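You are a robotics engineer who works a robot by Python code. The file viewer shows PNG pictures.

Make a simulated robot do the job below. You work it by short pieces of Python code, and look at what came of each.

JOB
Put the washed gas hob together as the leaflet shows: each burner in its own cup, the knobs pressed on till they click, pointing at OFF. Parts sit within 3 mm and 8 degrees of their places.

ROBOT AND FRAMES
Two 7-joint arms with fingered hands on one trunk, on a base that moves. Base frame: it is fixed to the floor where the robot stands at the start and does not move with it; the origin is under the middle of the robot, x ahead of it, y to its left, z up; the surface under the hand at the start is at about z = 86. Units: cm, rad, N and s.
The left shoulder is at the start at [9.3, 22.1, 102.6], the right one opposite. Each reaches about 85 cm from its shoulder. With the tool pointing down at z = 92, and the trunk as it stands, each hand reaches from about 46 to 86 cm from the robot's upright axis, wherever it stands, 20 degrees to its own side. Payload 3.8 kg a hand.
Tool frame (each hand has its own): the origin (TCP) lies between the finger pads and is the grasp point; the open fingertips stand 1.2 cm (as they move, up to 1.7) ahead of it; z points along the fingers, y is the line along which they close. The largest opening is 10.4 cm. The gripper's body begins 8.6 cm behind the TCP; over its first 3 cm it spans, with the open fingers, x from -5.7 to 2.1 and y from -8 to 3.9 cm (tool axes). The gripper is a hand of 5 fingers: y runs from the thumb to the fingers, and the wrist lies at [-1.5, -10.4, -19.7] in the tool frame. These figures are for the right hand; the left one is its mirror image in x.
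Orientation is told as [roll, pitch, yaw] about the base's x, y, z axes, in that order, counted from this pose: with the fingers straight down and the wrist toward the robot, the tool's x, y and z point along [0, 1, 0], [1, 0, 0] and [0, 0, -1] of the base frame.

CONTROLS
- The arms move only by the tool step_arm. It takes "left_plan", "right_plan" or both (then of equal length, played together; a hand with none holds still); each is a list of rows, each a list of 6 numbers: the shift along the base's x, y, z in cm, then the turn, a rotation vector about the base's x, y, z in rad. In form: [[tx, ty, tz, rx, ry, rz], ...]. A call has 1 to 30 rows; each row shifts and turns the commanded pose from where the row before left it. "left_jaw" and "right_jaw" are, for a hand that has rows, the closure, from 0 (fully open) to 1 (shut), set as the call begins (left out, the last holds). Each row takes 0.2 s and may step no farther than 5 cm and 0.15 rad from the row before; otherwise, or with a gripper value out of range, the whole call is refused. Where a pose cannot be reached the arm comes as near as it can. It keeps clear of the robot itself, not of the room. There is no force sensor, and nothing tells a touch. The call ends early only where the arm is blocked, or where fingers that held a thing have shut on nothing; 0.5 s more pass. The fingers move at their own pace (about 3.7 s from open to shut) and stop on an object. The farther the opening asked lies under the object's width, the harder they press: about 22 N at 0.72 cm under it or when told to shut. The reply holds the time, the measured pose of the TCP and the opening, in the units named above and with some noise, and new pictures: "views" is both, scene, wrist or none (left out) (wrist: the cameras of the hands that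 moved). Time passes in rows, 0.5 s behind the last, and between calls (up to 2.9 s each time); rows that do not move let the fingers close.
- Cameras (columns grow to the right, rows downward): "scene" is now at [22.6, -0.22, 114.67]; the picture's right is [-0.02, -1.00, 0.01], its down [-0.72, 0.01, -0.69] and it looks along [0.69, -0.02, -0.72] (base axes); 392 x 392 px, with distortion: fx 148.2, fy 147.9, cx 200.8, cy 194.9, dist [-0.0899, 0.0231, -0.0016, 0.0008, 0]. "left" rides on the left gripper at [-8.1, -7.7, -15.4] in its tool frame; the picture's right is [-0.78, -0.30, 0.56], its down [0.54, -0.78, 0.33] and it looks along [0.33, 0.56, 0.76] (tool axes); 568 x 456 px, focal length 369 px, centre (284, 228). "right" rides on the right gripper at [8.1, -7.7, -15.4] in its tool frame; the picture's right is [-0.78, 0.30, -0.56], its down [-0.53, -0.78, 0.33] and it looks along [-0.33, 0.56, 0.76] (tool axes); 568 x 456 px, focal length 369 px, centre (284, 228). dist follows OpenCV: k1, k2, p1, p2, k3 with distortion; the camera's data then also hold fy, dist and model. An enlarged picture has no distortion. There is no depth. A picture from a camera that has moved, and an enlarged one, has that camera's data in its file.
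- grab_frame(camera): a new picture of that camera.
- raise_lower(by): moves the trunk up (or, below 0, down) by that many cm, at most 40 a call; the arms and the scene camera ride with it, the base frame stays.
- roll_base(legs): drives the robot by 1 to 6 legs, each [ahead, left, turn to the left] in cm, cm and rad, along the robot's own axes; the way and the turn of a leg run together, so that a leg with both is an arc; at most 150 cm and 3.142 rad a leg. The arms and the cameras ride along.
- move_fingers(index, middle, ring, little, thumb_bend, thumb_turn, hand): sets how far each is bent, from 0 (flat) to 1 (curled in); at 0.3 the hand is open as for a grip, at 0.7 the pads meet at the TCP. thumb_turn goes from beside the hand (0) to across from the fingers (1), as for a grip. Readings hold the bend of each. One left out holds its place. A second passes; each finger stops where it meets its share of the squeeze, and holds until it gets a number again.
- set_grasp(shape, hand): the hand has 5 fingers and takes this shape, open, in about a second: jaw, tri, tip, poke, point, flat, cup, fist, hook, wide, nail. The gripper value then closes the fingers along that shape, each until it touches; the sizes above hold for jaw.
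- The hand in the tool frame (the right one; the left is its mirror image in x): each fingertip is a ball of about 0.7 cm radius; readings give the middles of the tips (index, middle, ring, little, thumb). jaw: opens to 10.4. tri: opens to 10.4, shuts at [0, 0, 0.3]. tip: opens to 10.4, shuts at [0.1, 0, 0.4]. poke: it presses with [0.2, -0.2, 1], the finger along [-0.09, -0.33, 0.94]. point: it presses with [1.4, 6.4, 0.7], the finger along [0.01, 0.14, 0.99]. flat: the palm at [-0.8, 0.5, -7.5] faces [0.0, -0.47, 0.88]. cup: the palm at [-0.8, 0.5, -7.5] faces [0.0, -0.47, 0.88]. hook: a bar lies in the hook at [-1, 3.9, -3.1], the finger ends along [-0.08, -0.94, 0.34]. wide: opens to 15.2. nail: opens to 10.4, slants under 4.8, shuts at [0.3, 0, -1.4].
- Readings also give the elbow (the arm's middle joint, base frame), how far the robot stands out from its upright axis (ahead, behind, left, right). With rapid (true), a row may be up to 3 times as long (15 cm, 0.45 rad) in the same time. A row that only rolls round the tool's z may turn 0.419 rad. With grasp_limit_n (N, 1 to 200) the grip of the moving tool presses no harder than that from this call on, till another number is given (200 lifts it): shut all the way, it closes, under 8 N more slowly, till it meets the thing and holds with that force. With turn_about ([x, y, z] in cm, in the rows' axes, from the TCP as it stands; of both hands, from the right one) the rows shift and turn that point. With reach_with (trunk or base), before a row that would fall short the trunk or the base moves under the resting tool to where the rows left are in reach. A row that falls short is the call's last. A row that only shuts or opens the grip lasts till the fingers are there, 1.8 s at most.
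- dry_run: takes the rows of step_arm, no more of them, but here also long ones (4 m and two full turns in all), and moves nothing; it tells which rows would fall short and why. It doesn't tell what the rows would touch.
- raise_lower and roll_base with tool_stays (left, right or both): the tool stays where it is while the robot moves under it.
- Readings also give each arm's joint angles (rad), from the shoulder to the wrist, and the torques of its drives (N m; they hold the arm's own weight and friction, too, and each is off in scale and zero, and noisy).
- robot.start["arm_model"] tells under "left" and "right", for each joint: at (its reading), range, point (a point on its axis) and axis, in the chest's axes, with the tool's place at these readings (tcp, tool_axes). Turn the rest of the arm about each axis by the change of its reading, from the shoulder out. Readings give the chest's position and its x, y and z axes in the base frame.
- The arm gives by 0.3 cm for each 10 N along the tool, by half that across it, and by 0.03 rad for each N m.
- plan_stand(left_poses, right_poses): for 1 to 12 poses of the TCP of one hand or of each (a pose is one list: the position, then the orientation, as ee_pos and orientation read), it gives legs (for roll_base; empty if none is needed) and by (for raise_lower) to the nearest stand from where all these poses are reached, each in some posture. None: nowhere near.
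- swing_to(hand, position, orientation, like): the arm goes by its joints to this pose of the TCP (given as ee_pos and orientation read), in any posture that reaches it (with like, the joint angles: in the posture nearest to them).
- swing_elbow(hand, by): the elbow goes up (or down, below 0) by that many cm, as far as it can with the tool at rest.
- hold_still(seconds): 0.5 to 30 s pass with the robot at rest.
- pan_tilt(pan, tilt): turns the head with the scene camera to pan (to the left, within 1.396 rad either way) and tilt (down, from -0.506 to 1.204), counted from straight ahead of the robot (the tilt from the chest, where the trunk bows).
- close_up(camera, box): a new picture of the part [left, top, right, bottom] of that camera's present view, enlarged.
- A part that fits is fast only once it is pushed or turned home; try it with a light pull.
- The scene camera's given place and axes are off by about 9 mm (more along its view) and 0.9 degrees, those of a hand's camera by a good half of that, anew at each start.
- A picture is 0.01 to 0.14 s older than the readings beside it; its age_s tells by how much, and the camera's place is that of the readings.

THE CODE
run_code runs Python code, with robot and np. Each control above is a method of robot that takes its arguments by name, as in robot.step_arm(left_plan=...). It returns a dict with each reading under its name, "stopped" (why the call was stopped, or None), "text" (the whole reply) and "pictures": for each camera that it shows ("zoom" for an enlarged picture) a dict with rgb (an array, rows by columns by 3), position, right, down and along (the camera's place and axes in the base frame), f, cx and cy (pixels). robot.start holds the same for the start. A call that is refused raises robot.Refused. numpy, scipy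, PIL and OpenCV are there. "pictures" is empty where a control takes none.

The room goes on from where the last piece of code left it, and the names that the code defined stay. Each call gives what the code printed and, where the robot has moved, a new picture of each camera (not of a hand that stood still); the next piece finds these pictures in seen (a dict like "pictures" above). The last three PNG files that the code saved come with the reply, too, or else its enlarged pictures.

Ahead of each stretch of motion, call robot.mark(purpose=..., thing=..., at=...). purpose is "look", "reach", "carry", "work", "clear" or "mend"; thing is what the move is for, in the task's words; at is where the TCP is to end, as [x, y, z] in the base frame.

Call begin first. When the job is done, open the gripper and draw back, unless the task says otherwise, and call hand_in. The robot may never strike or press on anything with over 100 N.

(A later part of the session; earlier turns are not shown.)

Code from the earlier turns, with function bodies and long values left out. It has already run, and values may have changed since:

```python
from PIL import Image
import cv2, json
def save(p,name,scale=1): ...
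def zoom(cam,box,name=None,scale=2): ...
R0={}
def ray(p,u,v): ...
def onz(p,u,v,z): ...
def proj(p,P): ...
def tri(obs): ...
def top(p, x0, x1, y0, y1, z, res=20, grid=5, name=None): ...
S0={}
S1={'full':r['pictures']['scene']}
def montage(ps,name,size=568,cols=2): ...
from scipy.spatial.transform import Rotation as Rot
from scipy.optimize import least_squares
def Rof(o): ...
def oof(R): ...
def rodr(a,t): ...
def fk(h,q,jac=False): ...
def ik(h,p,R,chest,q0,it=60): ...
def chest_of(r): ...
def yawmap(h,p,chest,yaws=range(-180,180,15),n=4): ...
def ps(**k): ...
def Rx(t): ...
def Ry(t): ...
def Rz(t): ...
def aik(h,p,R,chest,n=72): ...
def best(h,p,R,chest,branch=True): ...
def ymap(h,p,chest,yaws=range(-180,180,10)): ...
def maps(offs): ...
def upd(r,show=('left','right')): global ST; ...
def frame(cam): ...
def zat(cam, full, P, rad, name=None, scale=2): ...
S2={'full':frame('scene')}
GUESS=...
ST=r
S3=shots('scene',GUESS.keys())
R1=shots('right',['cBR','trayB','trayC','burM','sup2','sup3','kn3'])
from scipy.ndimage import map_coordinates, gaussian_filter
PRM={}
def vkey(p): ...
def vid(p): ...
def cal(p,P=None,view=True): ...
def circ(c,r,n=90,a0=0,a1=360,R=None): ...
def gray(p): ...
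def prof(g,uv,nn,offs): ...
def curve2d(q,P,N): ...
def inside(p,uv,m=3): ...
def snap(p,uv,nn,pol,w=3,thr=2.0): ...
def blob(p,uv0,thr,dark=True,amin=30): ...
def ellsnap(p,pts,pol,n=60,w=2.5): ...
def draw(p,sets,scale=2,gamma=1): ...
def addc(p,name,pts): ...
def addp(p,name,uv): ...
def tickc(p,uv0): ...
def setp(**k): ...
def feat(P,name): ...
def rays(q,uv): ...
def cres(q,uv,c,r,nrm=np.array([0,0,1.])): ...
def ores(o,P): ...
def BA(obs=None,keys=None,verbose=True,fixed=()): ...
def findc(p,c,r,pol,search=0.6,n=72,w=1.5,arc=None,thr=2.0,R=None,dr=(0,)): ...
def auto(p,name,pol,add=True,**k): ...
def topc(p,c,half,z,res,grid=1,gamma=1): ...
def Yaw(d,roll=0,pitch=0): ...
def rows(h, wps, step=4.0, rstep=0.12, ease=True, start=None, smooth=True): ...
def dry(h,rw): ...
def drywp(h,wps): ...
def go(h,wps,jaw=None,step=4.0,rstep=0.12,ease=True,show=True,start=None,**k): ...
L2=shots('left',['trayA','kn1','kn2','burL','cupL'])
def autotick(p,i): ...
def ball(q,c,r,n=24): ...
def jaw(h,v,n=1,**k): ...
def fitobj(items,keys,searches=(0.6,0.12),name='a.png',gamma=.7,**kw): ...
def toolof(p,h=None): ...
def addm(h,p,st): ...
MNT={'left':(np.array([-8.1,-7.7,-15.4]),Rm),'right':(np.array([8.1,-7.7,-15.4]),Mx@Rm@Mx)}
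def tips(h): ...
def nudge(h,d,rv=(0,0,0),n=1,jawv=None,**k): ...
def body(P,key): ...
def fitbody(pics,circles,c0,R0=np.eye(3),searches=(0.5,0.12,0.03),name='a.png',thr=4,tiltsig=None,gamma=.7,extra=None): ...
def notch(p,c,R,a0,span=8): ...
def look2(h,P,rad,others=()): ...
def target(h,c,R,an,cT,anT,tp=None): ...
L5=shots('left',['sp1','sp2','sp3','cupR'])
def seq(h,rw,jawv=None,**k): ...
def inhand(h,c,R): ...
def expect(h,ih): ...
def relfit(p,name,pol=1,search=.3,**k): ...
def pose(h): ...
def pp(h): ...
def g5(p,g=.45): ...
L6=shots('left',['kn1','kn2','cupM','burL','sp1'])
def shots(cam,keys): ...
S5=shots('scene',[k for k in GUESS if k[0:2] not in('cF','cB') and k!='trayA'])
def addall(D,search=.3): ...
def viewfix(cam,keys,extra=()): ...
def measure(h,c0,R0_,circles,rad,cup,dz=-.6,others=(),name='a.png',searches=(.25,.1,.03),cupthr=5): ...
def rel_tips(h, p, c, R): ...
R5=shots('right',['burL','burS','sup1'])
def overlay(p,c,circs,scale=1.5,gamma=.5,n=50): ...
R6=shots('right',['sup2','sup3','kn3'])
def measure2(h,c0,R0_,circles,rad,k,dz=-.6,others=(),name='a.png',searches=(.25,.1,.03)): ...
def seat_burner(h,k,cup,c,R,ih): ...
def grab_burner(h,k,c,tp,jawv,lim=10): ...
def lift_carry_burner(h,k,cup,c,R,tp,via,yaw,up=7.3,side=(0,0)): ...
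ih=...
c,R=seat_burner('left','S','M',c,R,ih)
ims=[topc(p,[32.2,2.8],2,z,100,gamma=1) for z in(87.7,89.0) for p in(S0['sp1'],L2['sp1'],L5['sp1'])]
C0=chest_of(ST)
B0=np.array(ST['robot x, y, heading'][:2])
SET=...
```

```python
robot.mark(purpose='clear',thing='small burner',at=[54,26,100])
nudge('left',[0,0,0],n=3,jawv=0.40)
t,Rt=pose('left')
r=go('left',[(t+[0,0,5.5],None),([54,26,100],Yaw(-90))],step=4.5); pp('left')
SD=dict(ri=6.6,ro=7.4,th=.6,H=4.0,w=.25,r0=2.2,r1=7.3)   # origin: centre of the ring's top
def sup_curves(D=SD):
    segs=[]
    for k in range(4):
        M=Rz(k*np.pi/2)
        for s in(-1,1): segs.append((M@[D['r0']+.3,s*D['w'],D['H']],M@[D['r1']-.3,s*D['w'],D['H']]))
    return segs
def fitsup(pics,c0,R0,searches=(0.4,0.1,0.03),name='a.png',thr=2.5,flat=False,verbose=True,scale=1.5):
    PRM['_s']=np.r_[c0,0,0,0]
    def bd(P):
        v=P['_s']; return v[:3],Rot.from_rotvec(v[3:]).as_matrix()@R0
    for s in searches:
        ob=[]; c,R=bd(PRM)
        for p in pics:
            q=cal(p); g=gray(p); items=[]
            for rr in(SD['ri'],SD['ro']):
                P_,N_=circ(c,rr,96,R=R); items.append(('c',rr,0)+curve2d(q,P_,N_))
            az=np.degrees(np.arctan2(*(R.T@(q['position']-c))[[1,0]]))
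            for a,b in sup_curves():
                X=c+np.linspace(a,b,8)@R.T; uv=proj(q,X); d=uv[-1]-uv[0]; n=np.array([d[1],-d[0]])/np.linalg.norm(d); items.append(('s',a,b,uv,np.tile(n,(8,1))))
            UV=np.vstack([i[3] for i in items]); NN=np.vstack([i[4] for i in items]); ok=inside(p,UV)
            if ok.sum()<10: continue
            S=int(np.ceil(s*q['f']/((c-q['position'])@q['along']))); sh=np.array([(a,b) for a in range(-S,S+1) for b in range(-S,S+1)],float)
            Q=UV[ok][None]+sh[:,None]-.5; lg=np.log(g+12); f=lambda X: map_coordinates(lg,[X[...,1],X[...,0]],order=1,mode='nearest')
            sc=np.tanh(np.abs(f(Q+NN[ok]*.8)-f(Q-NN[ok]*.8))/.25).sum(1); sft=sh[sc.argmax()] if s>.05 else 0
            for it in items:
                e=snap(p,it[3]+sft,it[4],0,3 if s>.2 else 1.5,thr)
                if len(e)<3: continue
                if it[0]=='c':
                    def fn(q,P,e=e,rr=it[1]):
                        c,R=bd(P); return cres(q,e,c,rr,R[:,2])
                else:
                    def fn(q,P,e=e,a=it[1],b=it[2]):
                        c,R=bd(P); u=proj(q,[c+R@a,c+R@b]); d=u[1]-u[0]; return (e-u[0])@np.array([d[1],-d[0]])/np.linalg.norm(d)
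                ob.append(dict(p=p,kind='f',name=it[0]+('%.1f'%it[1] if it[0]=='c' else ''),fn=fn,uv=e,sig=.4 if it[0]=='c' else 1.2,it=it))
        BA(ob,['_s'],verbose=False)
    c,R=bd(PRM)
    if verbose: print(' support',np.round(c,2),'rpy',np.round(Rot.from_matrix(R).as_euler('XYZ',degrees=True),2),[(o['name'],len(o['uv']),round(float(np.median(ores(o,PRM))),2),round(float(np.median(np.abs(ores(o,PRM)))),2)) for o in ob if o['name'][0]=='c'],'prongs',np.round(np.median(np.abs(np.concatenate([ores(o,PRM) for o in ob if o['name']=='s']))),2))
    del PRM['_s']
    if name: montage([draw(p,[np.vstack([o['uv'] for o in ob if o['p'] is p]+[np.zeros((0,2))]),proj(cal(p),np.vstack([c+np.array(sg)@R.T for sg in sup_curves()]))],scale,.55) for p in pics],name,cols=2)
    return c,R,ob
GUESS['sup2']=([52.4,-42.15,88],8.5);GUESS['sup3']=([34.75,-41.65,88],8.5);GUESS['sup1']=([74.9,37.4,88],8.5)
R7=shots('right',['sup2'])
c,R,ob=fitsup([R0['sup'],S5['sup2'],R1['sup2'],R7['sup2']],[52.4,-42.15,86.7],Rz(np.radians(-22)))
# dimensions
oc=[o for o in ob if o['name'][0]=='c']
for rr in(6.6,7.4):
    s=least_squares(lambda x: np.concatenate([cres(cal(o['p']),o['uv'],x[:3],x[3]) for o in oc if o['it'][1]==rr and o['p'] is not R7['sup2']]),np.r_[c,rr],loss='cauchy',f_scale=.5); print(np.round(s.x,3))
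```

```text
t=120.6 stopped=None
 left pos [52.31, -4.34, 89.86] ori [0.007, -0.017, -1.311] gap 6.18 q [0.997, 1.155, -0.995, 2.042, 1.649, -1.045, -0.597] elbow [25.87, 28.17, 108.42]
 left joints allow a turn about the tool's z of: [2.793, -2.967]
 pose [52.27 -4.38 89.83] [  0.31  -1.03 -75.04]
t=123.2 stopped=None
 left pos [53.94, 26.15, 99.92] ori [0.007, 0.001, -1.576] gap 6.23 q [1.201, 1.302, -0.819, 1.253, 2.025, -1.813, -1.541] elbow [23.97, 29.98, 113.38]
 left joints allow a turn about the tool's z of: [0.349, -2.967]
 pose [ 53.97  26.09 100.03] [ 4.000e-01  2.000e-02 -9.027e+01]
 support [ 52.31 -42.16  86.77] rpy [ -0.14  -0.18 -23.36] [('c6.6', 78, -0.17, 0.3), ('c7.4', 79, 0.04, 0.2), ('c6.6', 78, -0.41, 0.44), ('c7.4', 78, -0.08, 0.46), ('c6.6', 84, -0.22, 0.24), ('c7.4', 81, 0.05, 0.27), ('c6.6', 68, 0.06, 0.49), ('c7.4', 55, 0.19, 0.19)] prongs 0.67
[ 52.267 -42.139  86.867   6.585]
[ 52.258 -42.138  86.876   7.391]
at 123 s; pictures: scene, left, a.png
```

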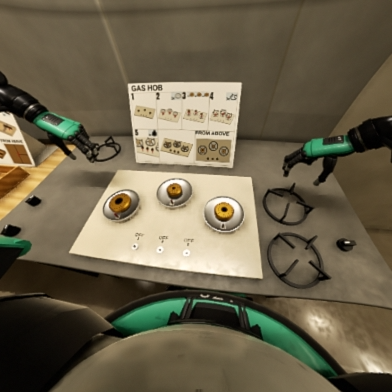

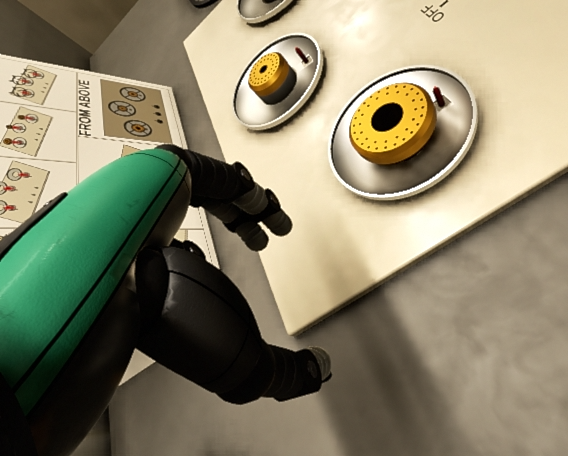

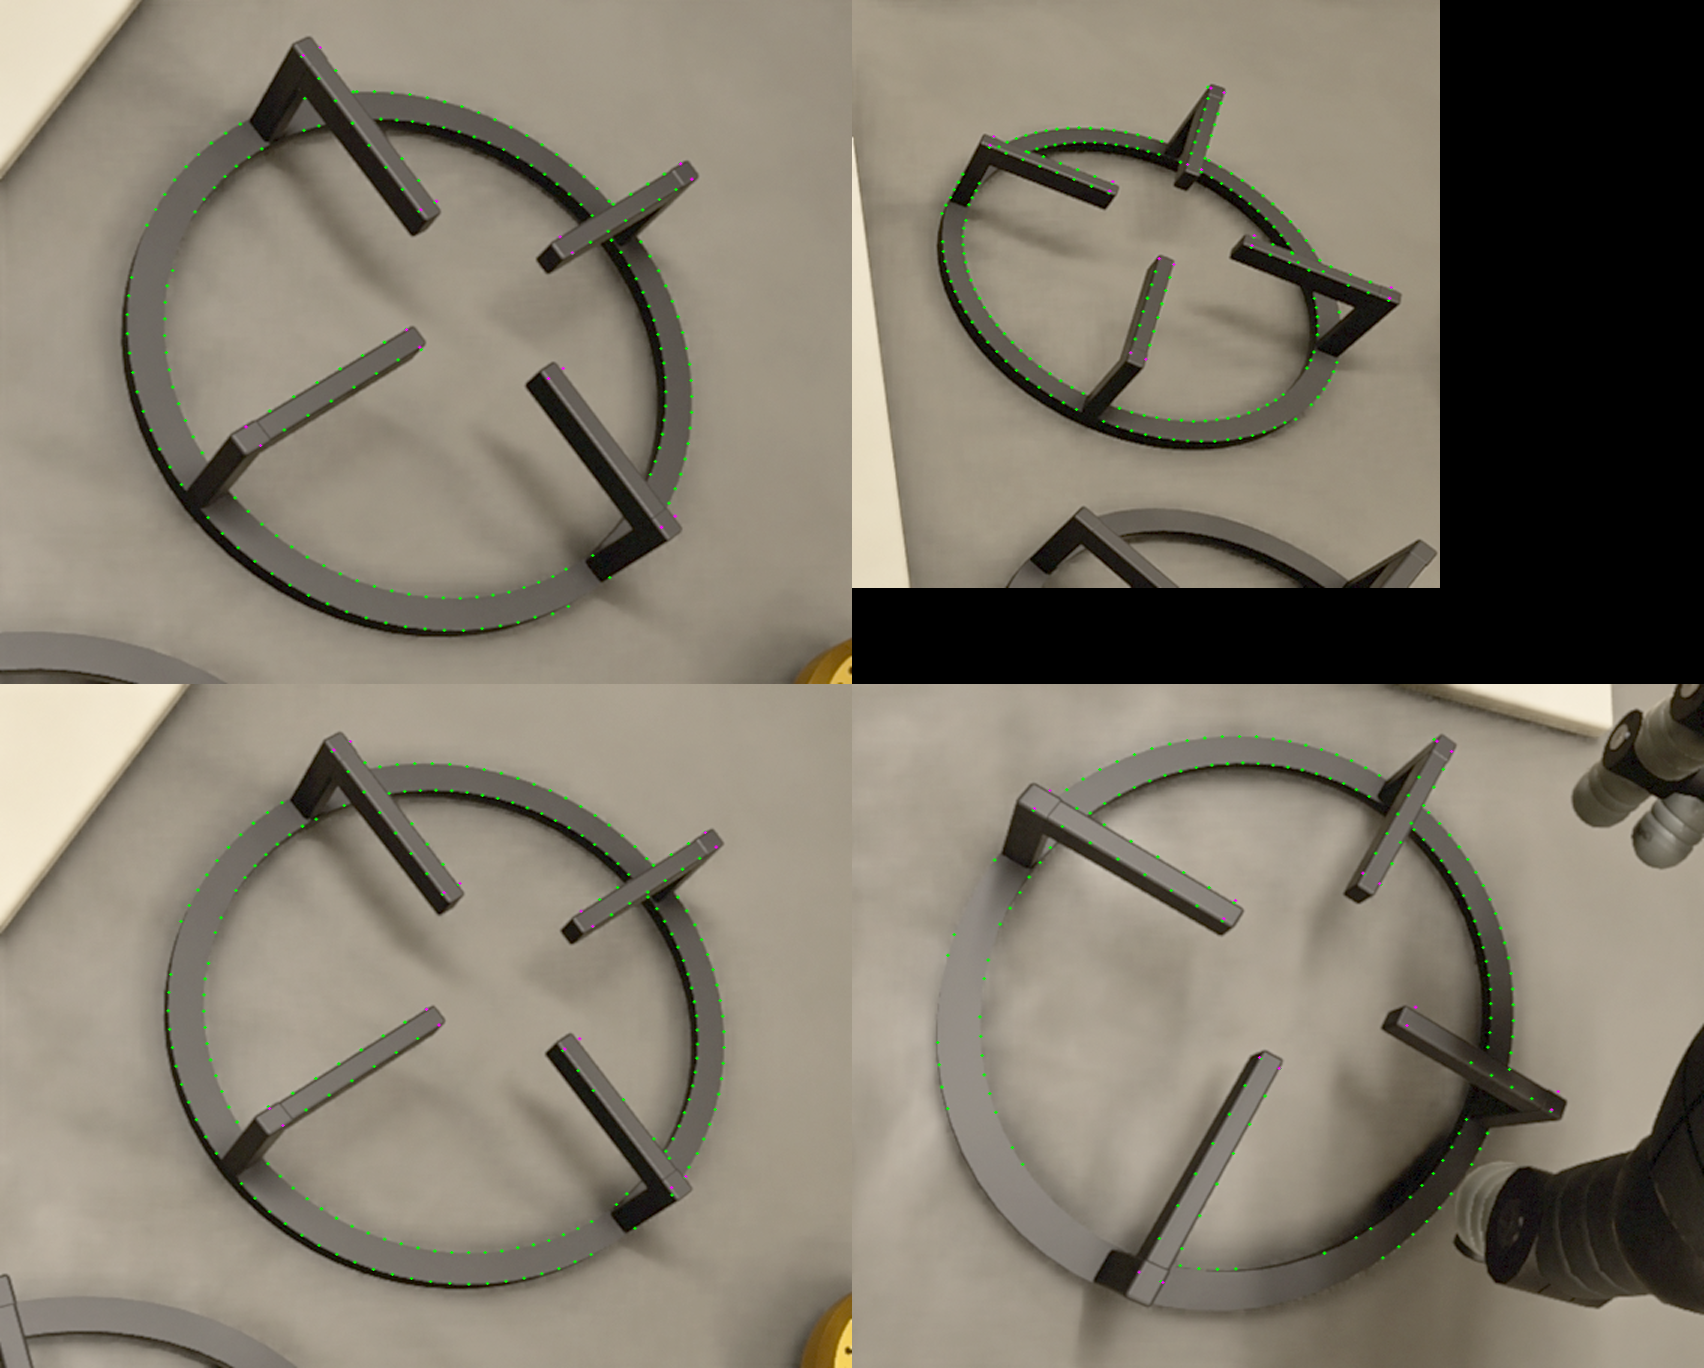

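```python
SD.update(ri=6.59,ro=7.39,th=.8,H=3.84,w=.23)
c2,R2_,ob=fitsup([R0['sup'],S5['sup2'],R1['sup2']],c+[0,0,.1],R,name=None)
c3,R3_,ob=fitsup([R0['sup2'],S5['sup3'],R1['sup3']],[34.75,-41.65,86.87],Rz(np.radians(45.7)),name=None)
c1,R1_,ob=fitsup([S2['sup1'],S3['sup1'],R5['sup1']],[74.7,37.3,86.87],Rz(np.radians(83)),name='b.png')
p=R5['sup1']; X=[c1+R1_@Rz(k*np.pi/2)@[2.2,s*.25,z] for k in range(4) for s in(-1,1) for z in(3.84,2.84)]
Image.fromarray(draw(p,[proj(cal(p),X),proj(cal(p),circ(c1-[0,0,.8],7.39)[0])],2,.45)).save('b.png')
SUP={'1':(c1,R1_),'2':(c2,R2_),'3':(c3,R3_)}
def supgrasp(h,c,R,rr=3.5,ztop=-.3):
    th=np.degrees(np.arctan2(R[1,0],R[0,0])); Rg=Yaw(th+90 if h=='right' else th-90)
    return c+R@[rr,0,SD['H']+ztop],Rg
Pg,Rg=supgrasp('right',c2,R2_); print(Pg,np.degrees(oof(Rg)))
robot.mark(purpose='reach',thing='pan support',at=Pg.round(1).tolist())
r=upd(robot.set_grasp(shape='jaw',hand='right'),('right',))
r=go('right',[(Pg+[0,0,.8],Rg)],jaw=0.8,step=.55); pp('right'); print(r['right_fingertips'])
ps_=look2('right',c2+[0,0,1.5],8.3); c,R,ob=fitsup(ps_[:1],c2,R2_)
def rel_tips2(h,p,c,R):
    q=cal(p); Rc=np.array([q['right'],q['down'],q['along']]).T; Rn=Rc@Rot.from_rotvec(PRM[h+'_r']).as_matrix().T; pos=q['position']-Rn@PRM[h+'_t']
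    Rt=Rn@MNT[h][1].T; t=pos-Rt@MNT[h][0]; T=t+np.array(ST[h+'_fingertips'])@Rt.T; L=(T-c)@R
    print(' tips in body',np.round(L,2).tolist()); return t,Rt
tp=rel_tips2('right',ps_[0],c+SD['H']*R[:,2],R)
```

```text
support [ 52.26 -42.14  86.87] rpy [ 2.000e-02  0.000e+00 -2.345e+01] [('c6.6', 82, -0.04, 0.11), ('c7.4', 80, 0.12, 0.12), ('c6.6', 78, -0.16, 0.19), ('c7.4', 77, -0.04, 0.14), ('c6.6', 83, -0.15, 0.17), ('c7.4', 81, 0.09, 0.18)] prongs 0.39
 support [ 34.75 -41.69  86.88] rpy [ 0.05  0.17 45.96] [('c6.6', 85, -0.27, 0.31), ('c7.4', 74, 0.1, 0.18), ('c6.6', 79, -0.04, 0.11), ('c7.4', 78, 0.16, 0.18), ('c6.6', 89, -0.2, 0.28), ('c7.4', 76, -0.03, 0.2)] prongs 0.55
 support [74.67 37.47 86.9 ] rpy [-0.000e+00 -1.000e-02  8.293e+01] [('c6.6', 80, -0.01, 0.31), ('c7.4', 83, 0.01, 0.31), ('c6.6', 67, -0.05, 0.1), ('c7.4', 81, -0.05, 0.09), ('c6.6', 79, 0.0, 0.2), ('c7.4', 76, 0.03, 0.2)] prongs 0.52
[ 55.47361266 -43.53207761  90.40934107] [ 0.          0.         66.55455373]
t=124.1 stopped=None
 right pos [55.58, -43.22, 96.86] ori [-0.001, -0.001, 1.193] gap 9.85 q [1.669, 1.323, -1.529, 1.92, 1.969, -1.066, -0.698] elbow [24.01, -69.68, 116.26]
t=126.8 stopped=None
 right pos [55.36, -43.59, 91.08] ori [0.002, 0.001, 1.159] gap 2.23 q [1.613, 1.326, -1.637, 1.916, 1.922, -0.916, -0.731] elbow [24.05, -69.61, 115.28]
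 right joints allow a turn about the tool's z of: [3.142, -2.618]
 pose [ 55.42 -43.59  91.12] [8.000e-02 2.000e-02 6.638e+01]
[[0.64, 1.82, 0.42], [-1.05, 1.72, 0.41], [-2.72, 1.81, 0.06], [-4.33, 1.98, -1.16], [0.03, -1.75, 0.29]]
 support [ 52.26 -42.19  86.84] rpy [ -0.06   0.07 -23.45] [('c6.6', 68, -0.07, 0.17), ('c7.4', 68, 0.05, 0.16)] prongs 0.53
 tips in body [[2.87, 1.8, 0.07], [4.56, 1.7, 0.08], [6.23, 1.78, 0.43], [7.84, 1.94, 1.65], [3.47, -1.77, 0.2]]
at 127 s; pictures: scene, right, b.png, a.png
```

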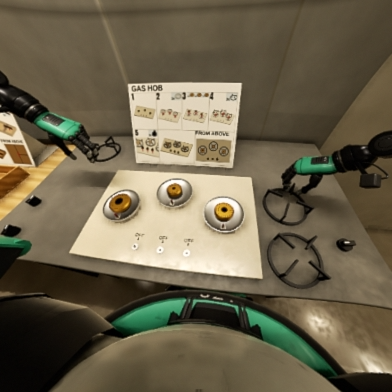

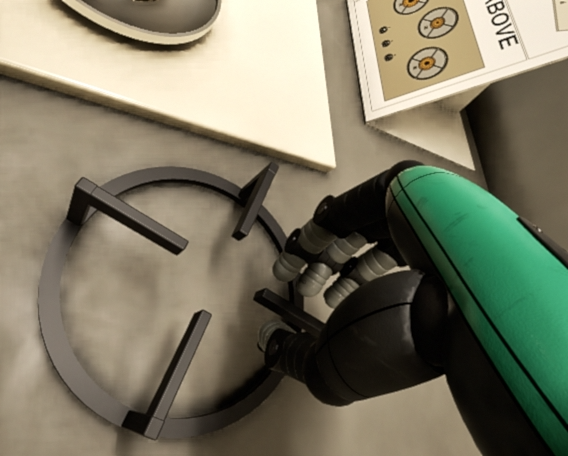

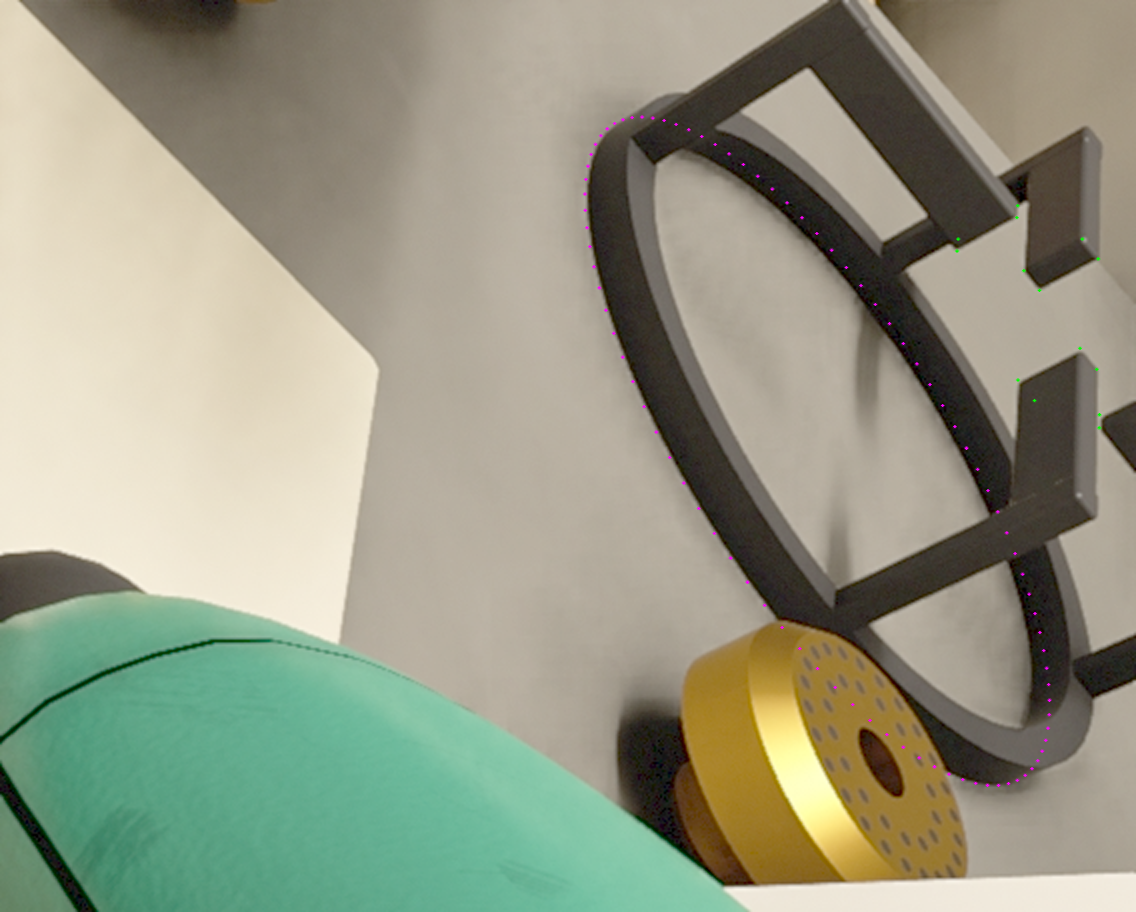

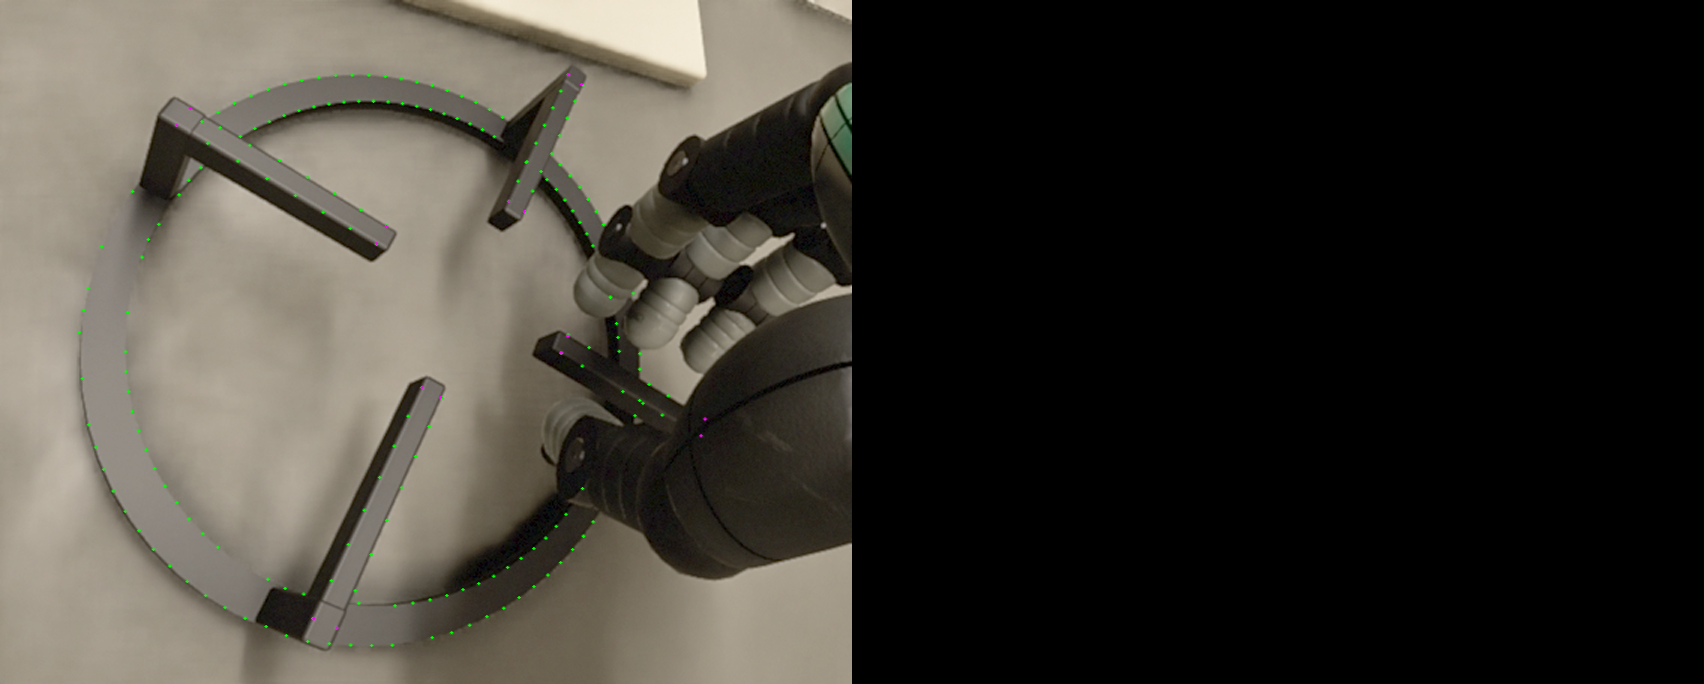

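```python
def supstate(h,c0,R0_,searches=(.4,.1,.03),name='a.png'):
    f=frame(h); f['cam']=h; p=zat(h,cal(f),c0+[0,0,1.5],8.3); c,R,ob=fitsup([p],c0,R0_,searches=searches,name=name); tp=rel_tips2(h,p,c+SD['H']*R[:,2],R)
    return c,R,tp,(tp[1].T@(c-tp[0]),tp[1].T@R)
seq('right',[[0,0,-.4],[0,0,-.38]])
c,R,tp,ih=supstate('right',c,R)
seq('right',[[0]*3]*3,jawv=1.0,grasp_limit_n=25)
c,R,tp,ih=supstate('right',c,R); tq0=np.array(ST['right_joint torques'])
robot.mark(purpose='carry',thing='pan support',at=[54.8,-6.6,91.6])
seq('right',[[0,0,.4],[0,0,.6],[0,0,.6],[0,0,.4]])
c0,R0_=expect('right',ih); c,R,tp,ih=supstate('right',c0,R0_,searches=(.6,.3,.3,.1,.03)); print(c-c0,np.array(ST['right_joint torques'])-tq0)
```

```text
t=127.5 stopped=None
 right pos [55.33, -43.8, 90.26] ori [0.002, -0.001, 1.159] gap 2.23 q [1.595, 1.325, -1.642, 1.911, 1.918, -0.901, -0.744] elbow [24.03, -69.81, 115.27]
 right joints allow a turn about the tool's z of: [3.142, -2.618]
 pose [ 55.39 -43.68  90.38] [ 9.000e-02 -3.000e-02  6.638e+01]
 support [ 52.31 -42.07  86.98] rpy [ -0.1    0.08 -23.4 ] [('c6.6', 62, -0.11, 0.18), ('c7.4', 69, 0.08, 0.17)] prongs 0.46
 tips in body [[2.85, 1.69, -0.73], [4.53, 1.58, -0.73], [6.21, 1.67, -0.38], [7.82, 1.83, 0.84], [3.44, -1.88, -0.61]]
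t=129.5 stopped=None
 right pos [55.29, -43.82, 90.27] ori [0.002, -0.001, 1.159] gap 0.17 q [1.595, 1.326, -1.642, 1.913, 1.918, -0.901, -0.744] elbow [24.03, -69.81, 115.27]
 right joints allow a turn about the tool's z of: [3.142, -2.618]
 pose [ 55.35 -43.7   90.39] [ 6.000e-02 -4.000e-02  6.639e+01]
 support [ 52.06 -42.42  86.97] rpy [ -0.66   1.76 -23.63] [('c6.6', 54, -0.03, 0.33), ('c7.4', 47, 0.04, 0.29)] prongs 0.8
 tips in body [[2.34, 0.77, -0.66], [4.47, 0.83, -0.5], [6.19, 0.98, -0.06], [7.64, 0.44, 1.08], [3.34, -0.82, -0.49]]
t=130.8 stopped=None
 right pos [55.28, -43.68, 92.36] ori [0.0, 0.001, 1.159] gap 0.18 q [1.62, 1.332, -1.613, 1.925, 1.923, -0.944, -0.716] elbow [23.72, -69.43, 115.6]
 right joints allow a turn about the tool's z of: [3.142, -2.618]
 pose [ 55.41 -43.59  92.4 ] [-0.07 -0.   66.39]
 support [ 52.21 -42.83  88.95] rpy [ -4.25   3.32 -21.91] [('c6.6', 32, 0.14, 0.28), ('c7.4', 10, -0.13, 0.65)] prongs 0.75
 tips in body [[3.09, 0.99, -0.57], [4.27, 0.86, -0.44], [5.95, 0.62, -0.01], [7.43, 0.34, 1.11], [3.09, -0.47, -0.47]]
[ 0.15614231 -0.40053553  0.08462422] [ 1.24  0.41  0.74  0.4   0.21 -0.05  0.09]
at 131 s; pictures: scene, right, a.png
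```

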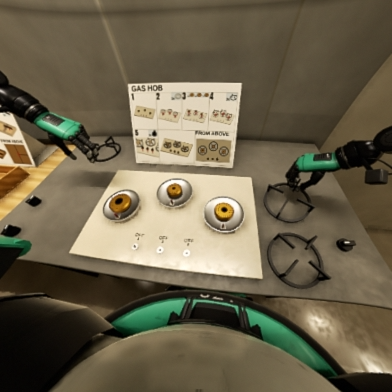

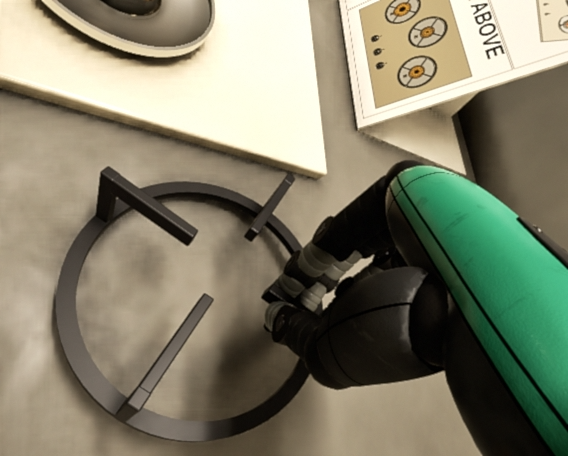

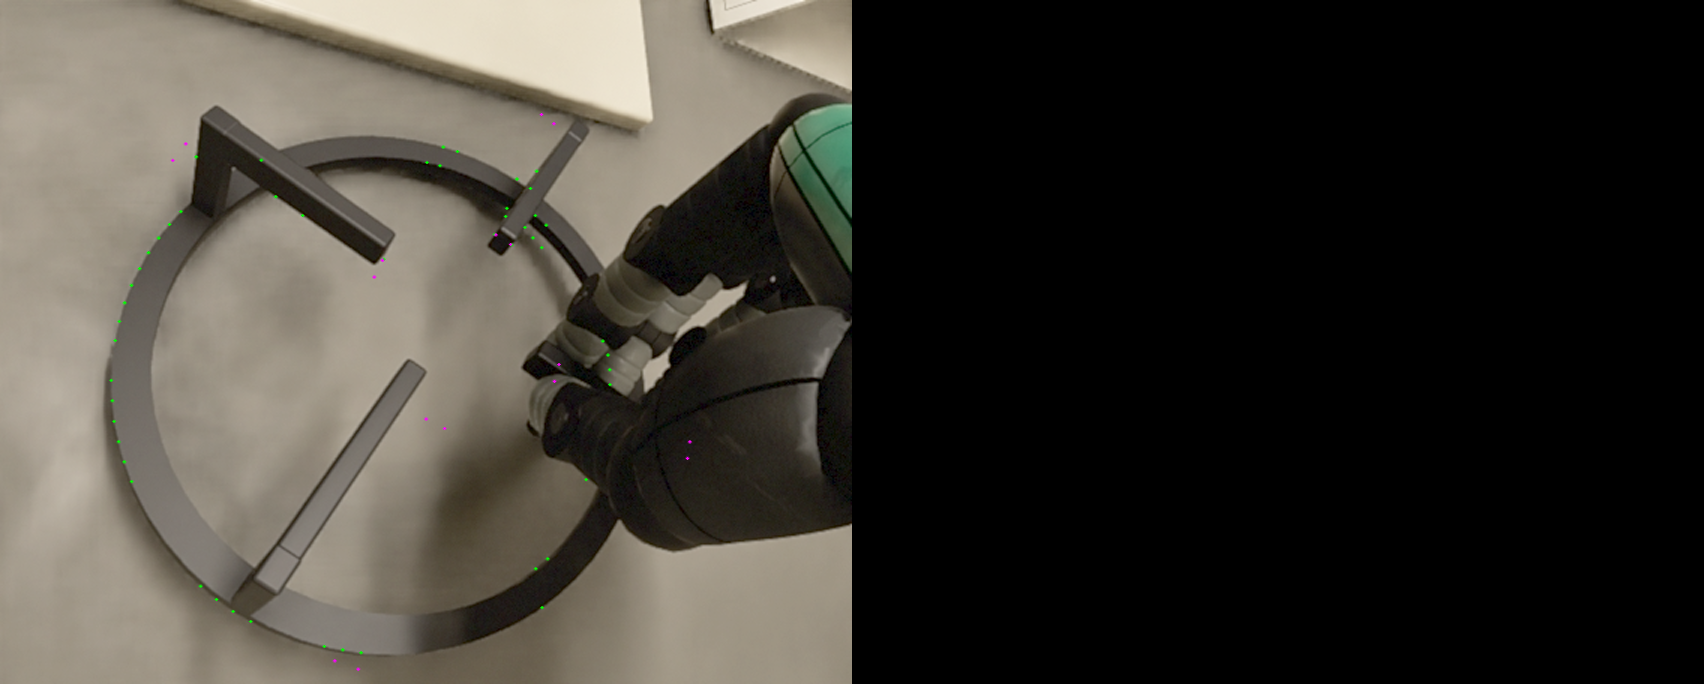

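```python
from scipy.optimize import differential_evolution
def sup_pts():
    A=[circ([0,0,0],SD['ri'],48)[0],circ([0,0,0],SD['ro'],48)[0]]+[np.linspace(a,b,7) for a,b in sup_curves()]; return np.vstack(A)
def edt(p):
    lg=np.log(gaussian_filter(gray(p),.7)+15); im=np.clip((lg-2.6)*85,0,255).astype(np.uint8); e=cv2.Canny(im,25,50)
    return cv2.distanceTransform((e==0).astype(np.uint8),cv2.DIST_L2,5)
def coarse(pics,c0,R0,pts,pivot,ang=18,tr=.5,seed=0):
    D=[edt(p) for p in pics]; Q=[cal(p) for p in pics]; g=c0+R0@pivot; L=(pts-pivot)@R0.T
    def cost(X):
        X=np.atleast_2d(X.T); W=np.einsum('nij,kj->nki',Rot.from_rotvec(X[:,3:]).as_matrix(),L)+g+X[:,None,:3]; s=0
        for d,q in zip(D,Q):
            uv=proj(q,W.reshape(-1,3))-.5; v=map_coordinates(d,[uv[:,1],uv[:,0]],order=1,mode='constant',cval=5); s=s+(v/(v+3)).reshape(len(X),-1).mean(1)
        return s
    a=np.radians(ang); r=differential_evolution(cost,[(-tr,tr)]*3+[(-a,a)]*3,vectorized=True,updating='deferred',popsize=40,maxiter=120,seed=seed,polish=False,tol=1e-3)
    Rd=Rot.from_rotvec(r.x[3:]).as_matrix(); print(' coarse',np.round(r.x[:3],2),np.round(np.degrees(R0.T@r.x[3:]),1),round(r.fun/len(pics),3))
    return g+r.x[:3]-Rd@R0@pivot,Rd@R0
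PIV=np.array([3.5,0,3.3])
def supstate(h,c0,R0_,name='a.png',ang=18,others=()):
    ps=look2(h,c0+[0,0,1.5],8.6,others); c,R=coarse(ps,c0,R0_,sup_pts(),PIV,ang)
    c,R,ob=fitsup(ps,c,R,searches=(.1,.03,.03),name=name); tp=rel_tips2(h,ps[0],c+SD['H']*R[:,2],R)
    print(' ring bottom lowest z',round(circ(c-.8*R[:,2],7.39,R=R)[0][:,2].min(),2),'tilt',round(np.degrees(np.arccos(R[2,2])),1))
    return c,R,tp,(tp[1].T@(c-tp[0]),tp[1].T@R)
c,R,tp,ih=supstate('right',c2+[0,0,2],R2_); print(ST['right_fingertips'])
```

```text
coarse [ 0.03 -0.07 -0.03] [ -4.9 -10.4 -10. ] 0.24
 support [ 53.01 -42.25  88.28] rpy [ -9.27  -6.92 -34.02] [('c6.6', 61, -0.03, 0.22), ('c7.4', 73, 0.1, 0.26), ('c6.6', 60, 0.19, 0.72), ('c7.4', 50, 0.27, 0.59)] prongs 0.55
 tips in body [[3.18, 0.72, -0.58], [4.36, 0.83, -0.68], [6.11, 0.95, -0.59], [7.8, 1.01, 0.21], [3.5, -0.72, -0.49]]
 ring bottom lowest z 86.02 tilt 11.6
[[0.17, 0.65, 0.42], [-1.01, 0.56, 0.31], [-2.71, 0.41, -0.1], [-4.22, 0.27, -1.19], [0.13, -0.8, 0.18]]
at 131 s; pictures: a.png
```

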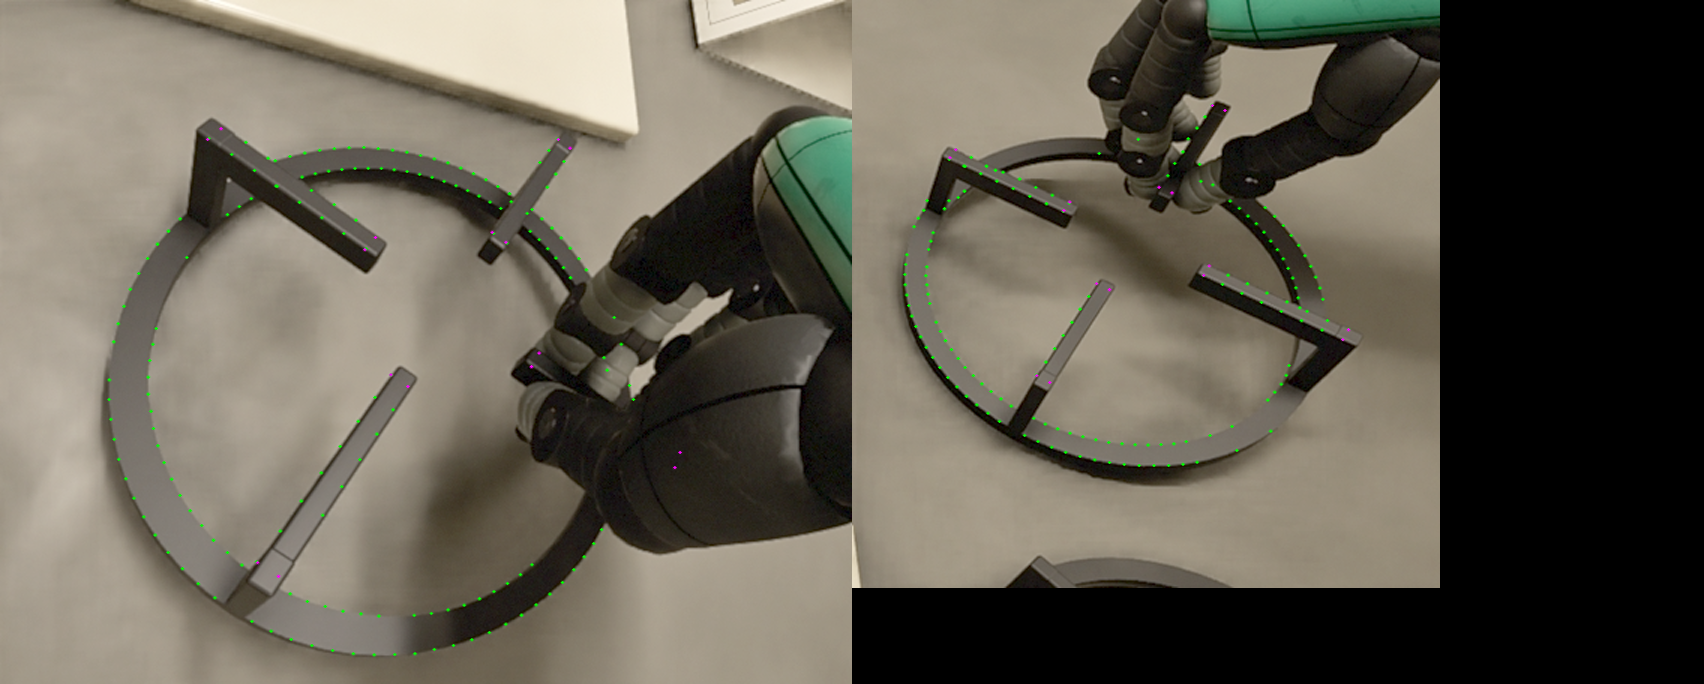

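```python
robot.mark(purpose='mend',thing='pan support',at=[50.5,-46.5,90.6])
seq('right',[[0,0,-.5],[0,0,-.7],[0,0,-.5],[0,0,-.3]])
seq('right',[[0]*3]*3,jawv=0.8)
t,Rt=pose('right')
r=go('right',[(t+[0,0,2.8],None),([51,-46,94.2],None)],step=2,jaw=0.5)
r=upd(robot.set_grasp(shape='tip',hand='right'),('right',)); print(r['right_fingertips'])
ps=look2('right',c2+[0,0,1.5],8.6); c,R=coarse(ps,c2,R2_,sup_pts(),PIV,14,.8)
c,R,ob=fitsup(ps,c,R@Rz(-np.pi/2),searches=(.1,.03,.03))
```

```text
t=132.0 stopped=None
 right pos [55.32, -43.71, 90.18] ori [0.002, -0.003, 1.158] gap 0.18 q [1.581, 1.326, -1.625, 1.913, 1.916, -0.904, -0.74] elbow [24.26, -69.52, 115.25]
 right joints allow a turn about the tool's z of: [3.142, -2.618]
 pose [ 55.38 -43.66  90.29] [ 5.000e-02 -1.300e-01  6.637e+01]
t=133.5 stopped=None
 right pos [55.29, -43.7, 90.2] ori [0.003, 0.0, 1.158] gap 1.9 q [1.581, 1.326, -1.625, 1.915, 1.913, -0.904, -0.738] elbow [24.26, -69.52, 115.25]
 right joints allow a turn about the tool's z of: [3.142, -2.618]
 pose [ 55.35 -43.65  90.31] [ 4.000e-02 -0.000e+00  6.639e+01]
t=135.0 stopped=None
 right pos [51.07, -46.05, 94.17] ori [0.0, -0.003, 1.157] gap 5.15 q [1.613, 1.508, -1.559, 2.063, 1.953, -0.997, -0.742] elbow [18.81, -70.76, 116.06]
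 right joints allow a turn about the tool's z of: [3.142, -2.793]
t=135.9 stopped=None
 right pos [51.05, -46.03, 94.17] ori [0.001, -0.003, 1.159] gap 9.73 q [1.613, 1.508, -1.559, 2.063, 1.953, -0.997, -0.74] elbow [19.0, -71.02, 116.13]
[[0.05, 5.74, 0.23], [-0.91, -0.25, -4.39], [-2.44, -0.65, -5.29], [-3.69, -0.93, -5.53], [-0.02, -5.94, 0.16]]
 coarse [-0.28 -0.21 -0.04] [ 0.1  0.1 -6.3] 0.172
 support [ 52.16 -41.99  86.87] rpy [-0.0000e+00  7.0000e-02 -1.1964e+02] [('c6.6', 79, -0.26, 0.27), ('c7.4', 76, -0.07, 0.16), ('c6.6', 79, -0.0, 0.13), ('c7.4', 69, 0.13, 0.14)] prongs 0.55
at 136 s; pictures: scene, right, a.png
```

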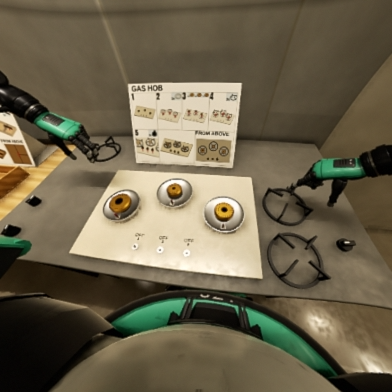

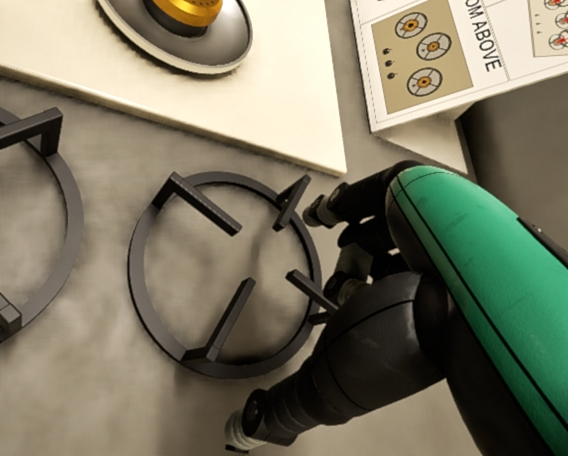

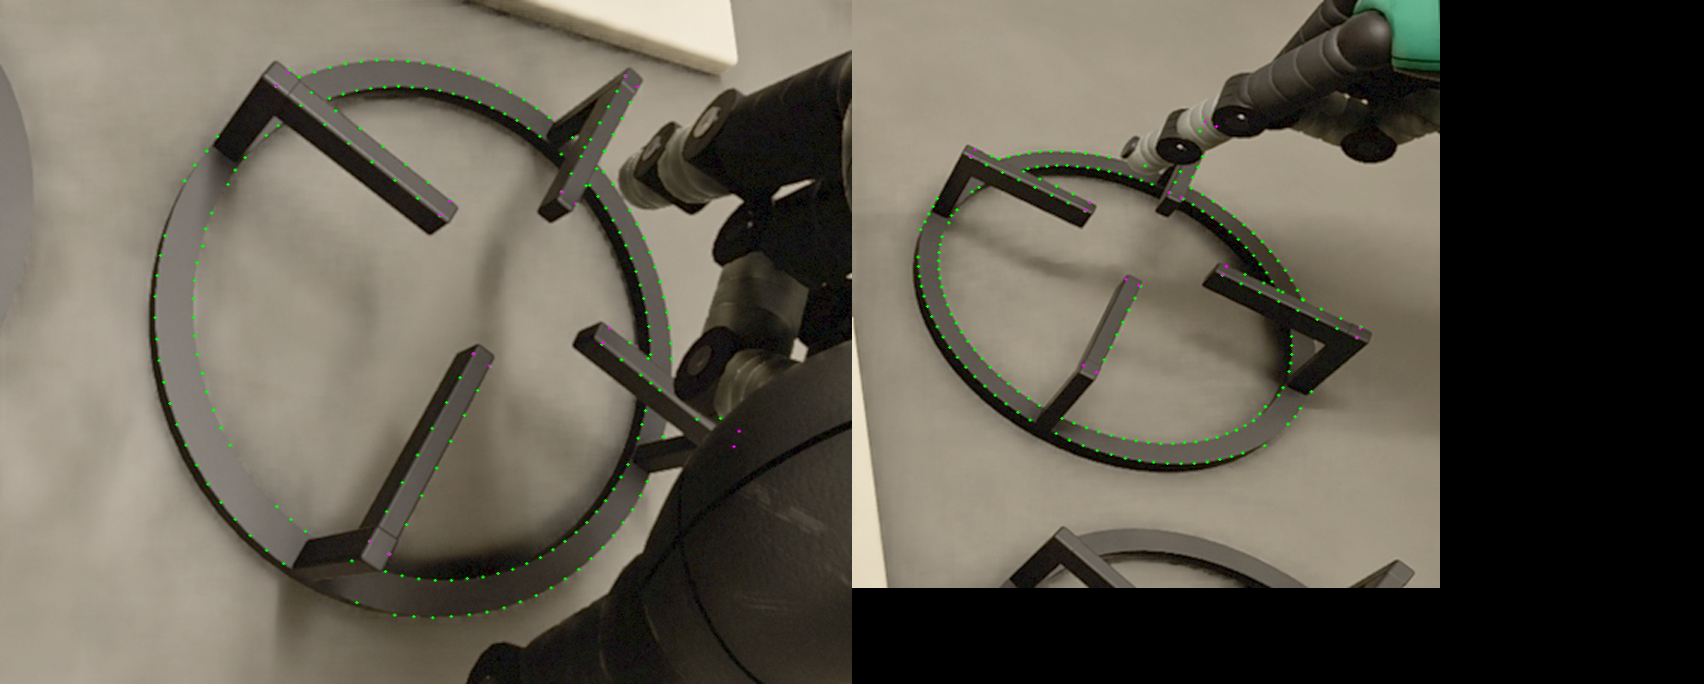

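```python
PIV=np.array([4.75,0,3.3])
def supgrasp(c,R):
    th=np.degrees(np.arctan2(R[1,0],R[0,0])); return c+R@[4.7,0,SD['H']-.25],Yaw(th+180)
def supfine(h,c,R):
    f=frame(h); f['cam']=h; p=zat(h,cal(f),c+[0,0,1.5],8.3); c,R,ob=fitsup([p],c,R,searches=(.35,.1,.03)); tp=rel_tips2(h,p,c+SD['H']*R[:,2],R)
    return c,R,tp,(tp[1].T@(c-tp[0]),tp[1].T@R)
Pg,Rg=supgrasp(c,R)
r=go('right',[(Pg+[0,0,2.2],Rg),(Pg+[0,0,.5],Rg)],jaw=0.39,step=.7); pp('right'); print(r['right_fingertips'])
c,R,tp,ih=supfine('right',c,R)
```

```text
t=137.8 stopped=None
 right pos [49.77, -46.05, 90.9] ori [0.002, 0.0, 1.053] gap 6.31 q [1.546, 1.564, -1.6, 2.136, 1.845, -0.866, -0.635] elbow [17.32, -71.19, 115.66]
 right joints allow a turn about the tool's z of: [2.967, -2.793]
 pose [ 49.86 -45.96  90.92] [ 0.09  0.   60.29]
[[0.04, 3.88, 0.36], [-0.92, -0.29, -4.66], [-2.48, -0.7, -5.65], [-3.64, -0.84, -6.21], [0.06, -3.98, 0.25]]
 support [ 52.22 -41.86  86.85] rpy [-2.0000e-02  4.0000e-02 -1.1953e+02] [('c6.6', 58, -0.15, 0.18), ('c7.4', 47, 0.12, 0.17)] prongs 0.33
 tips in body [[0.73, -0.03, -0.11], [4.91, 0.92, 4.91], [5.32, 2.48, 5.9], [5.47, 3.64, 6.46], [8.59, -0.08, 0.0]]
at 138 s; pictures: scene, right, a.png
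```

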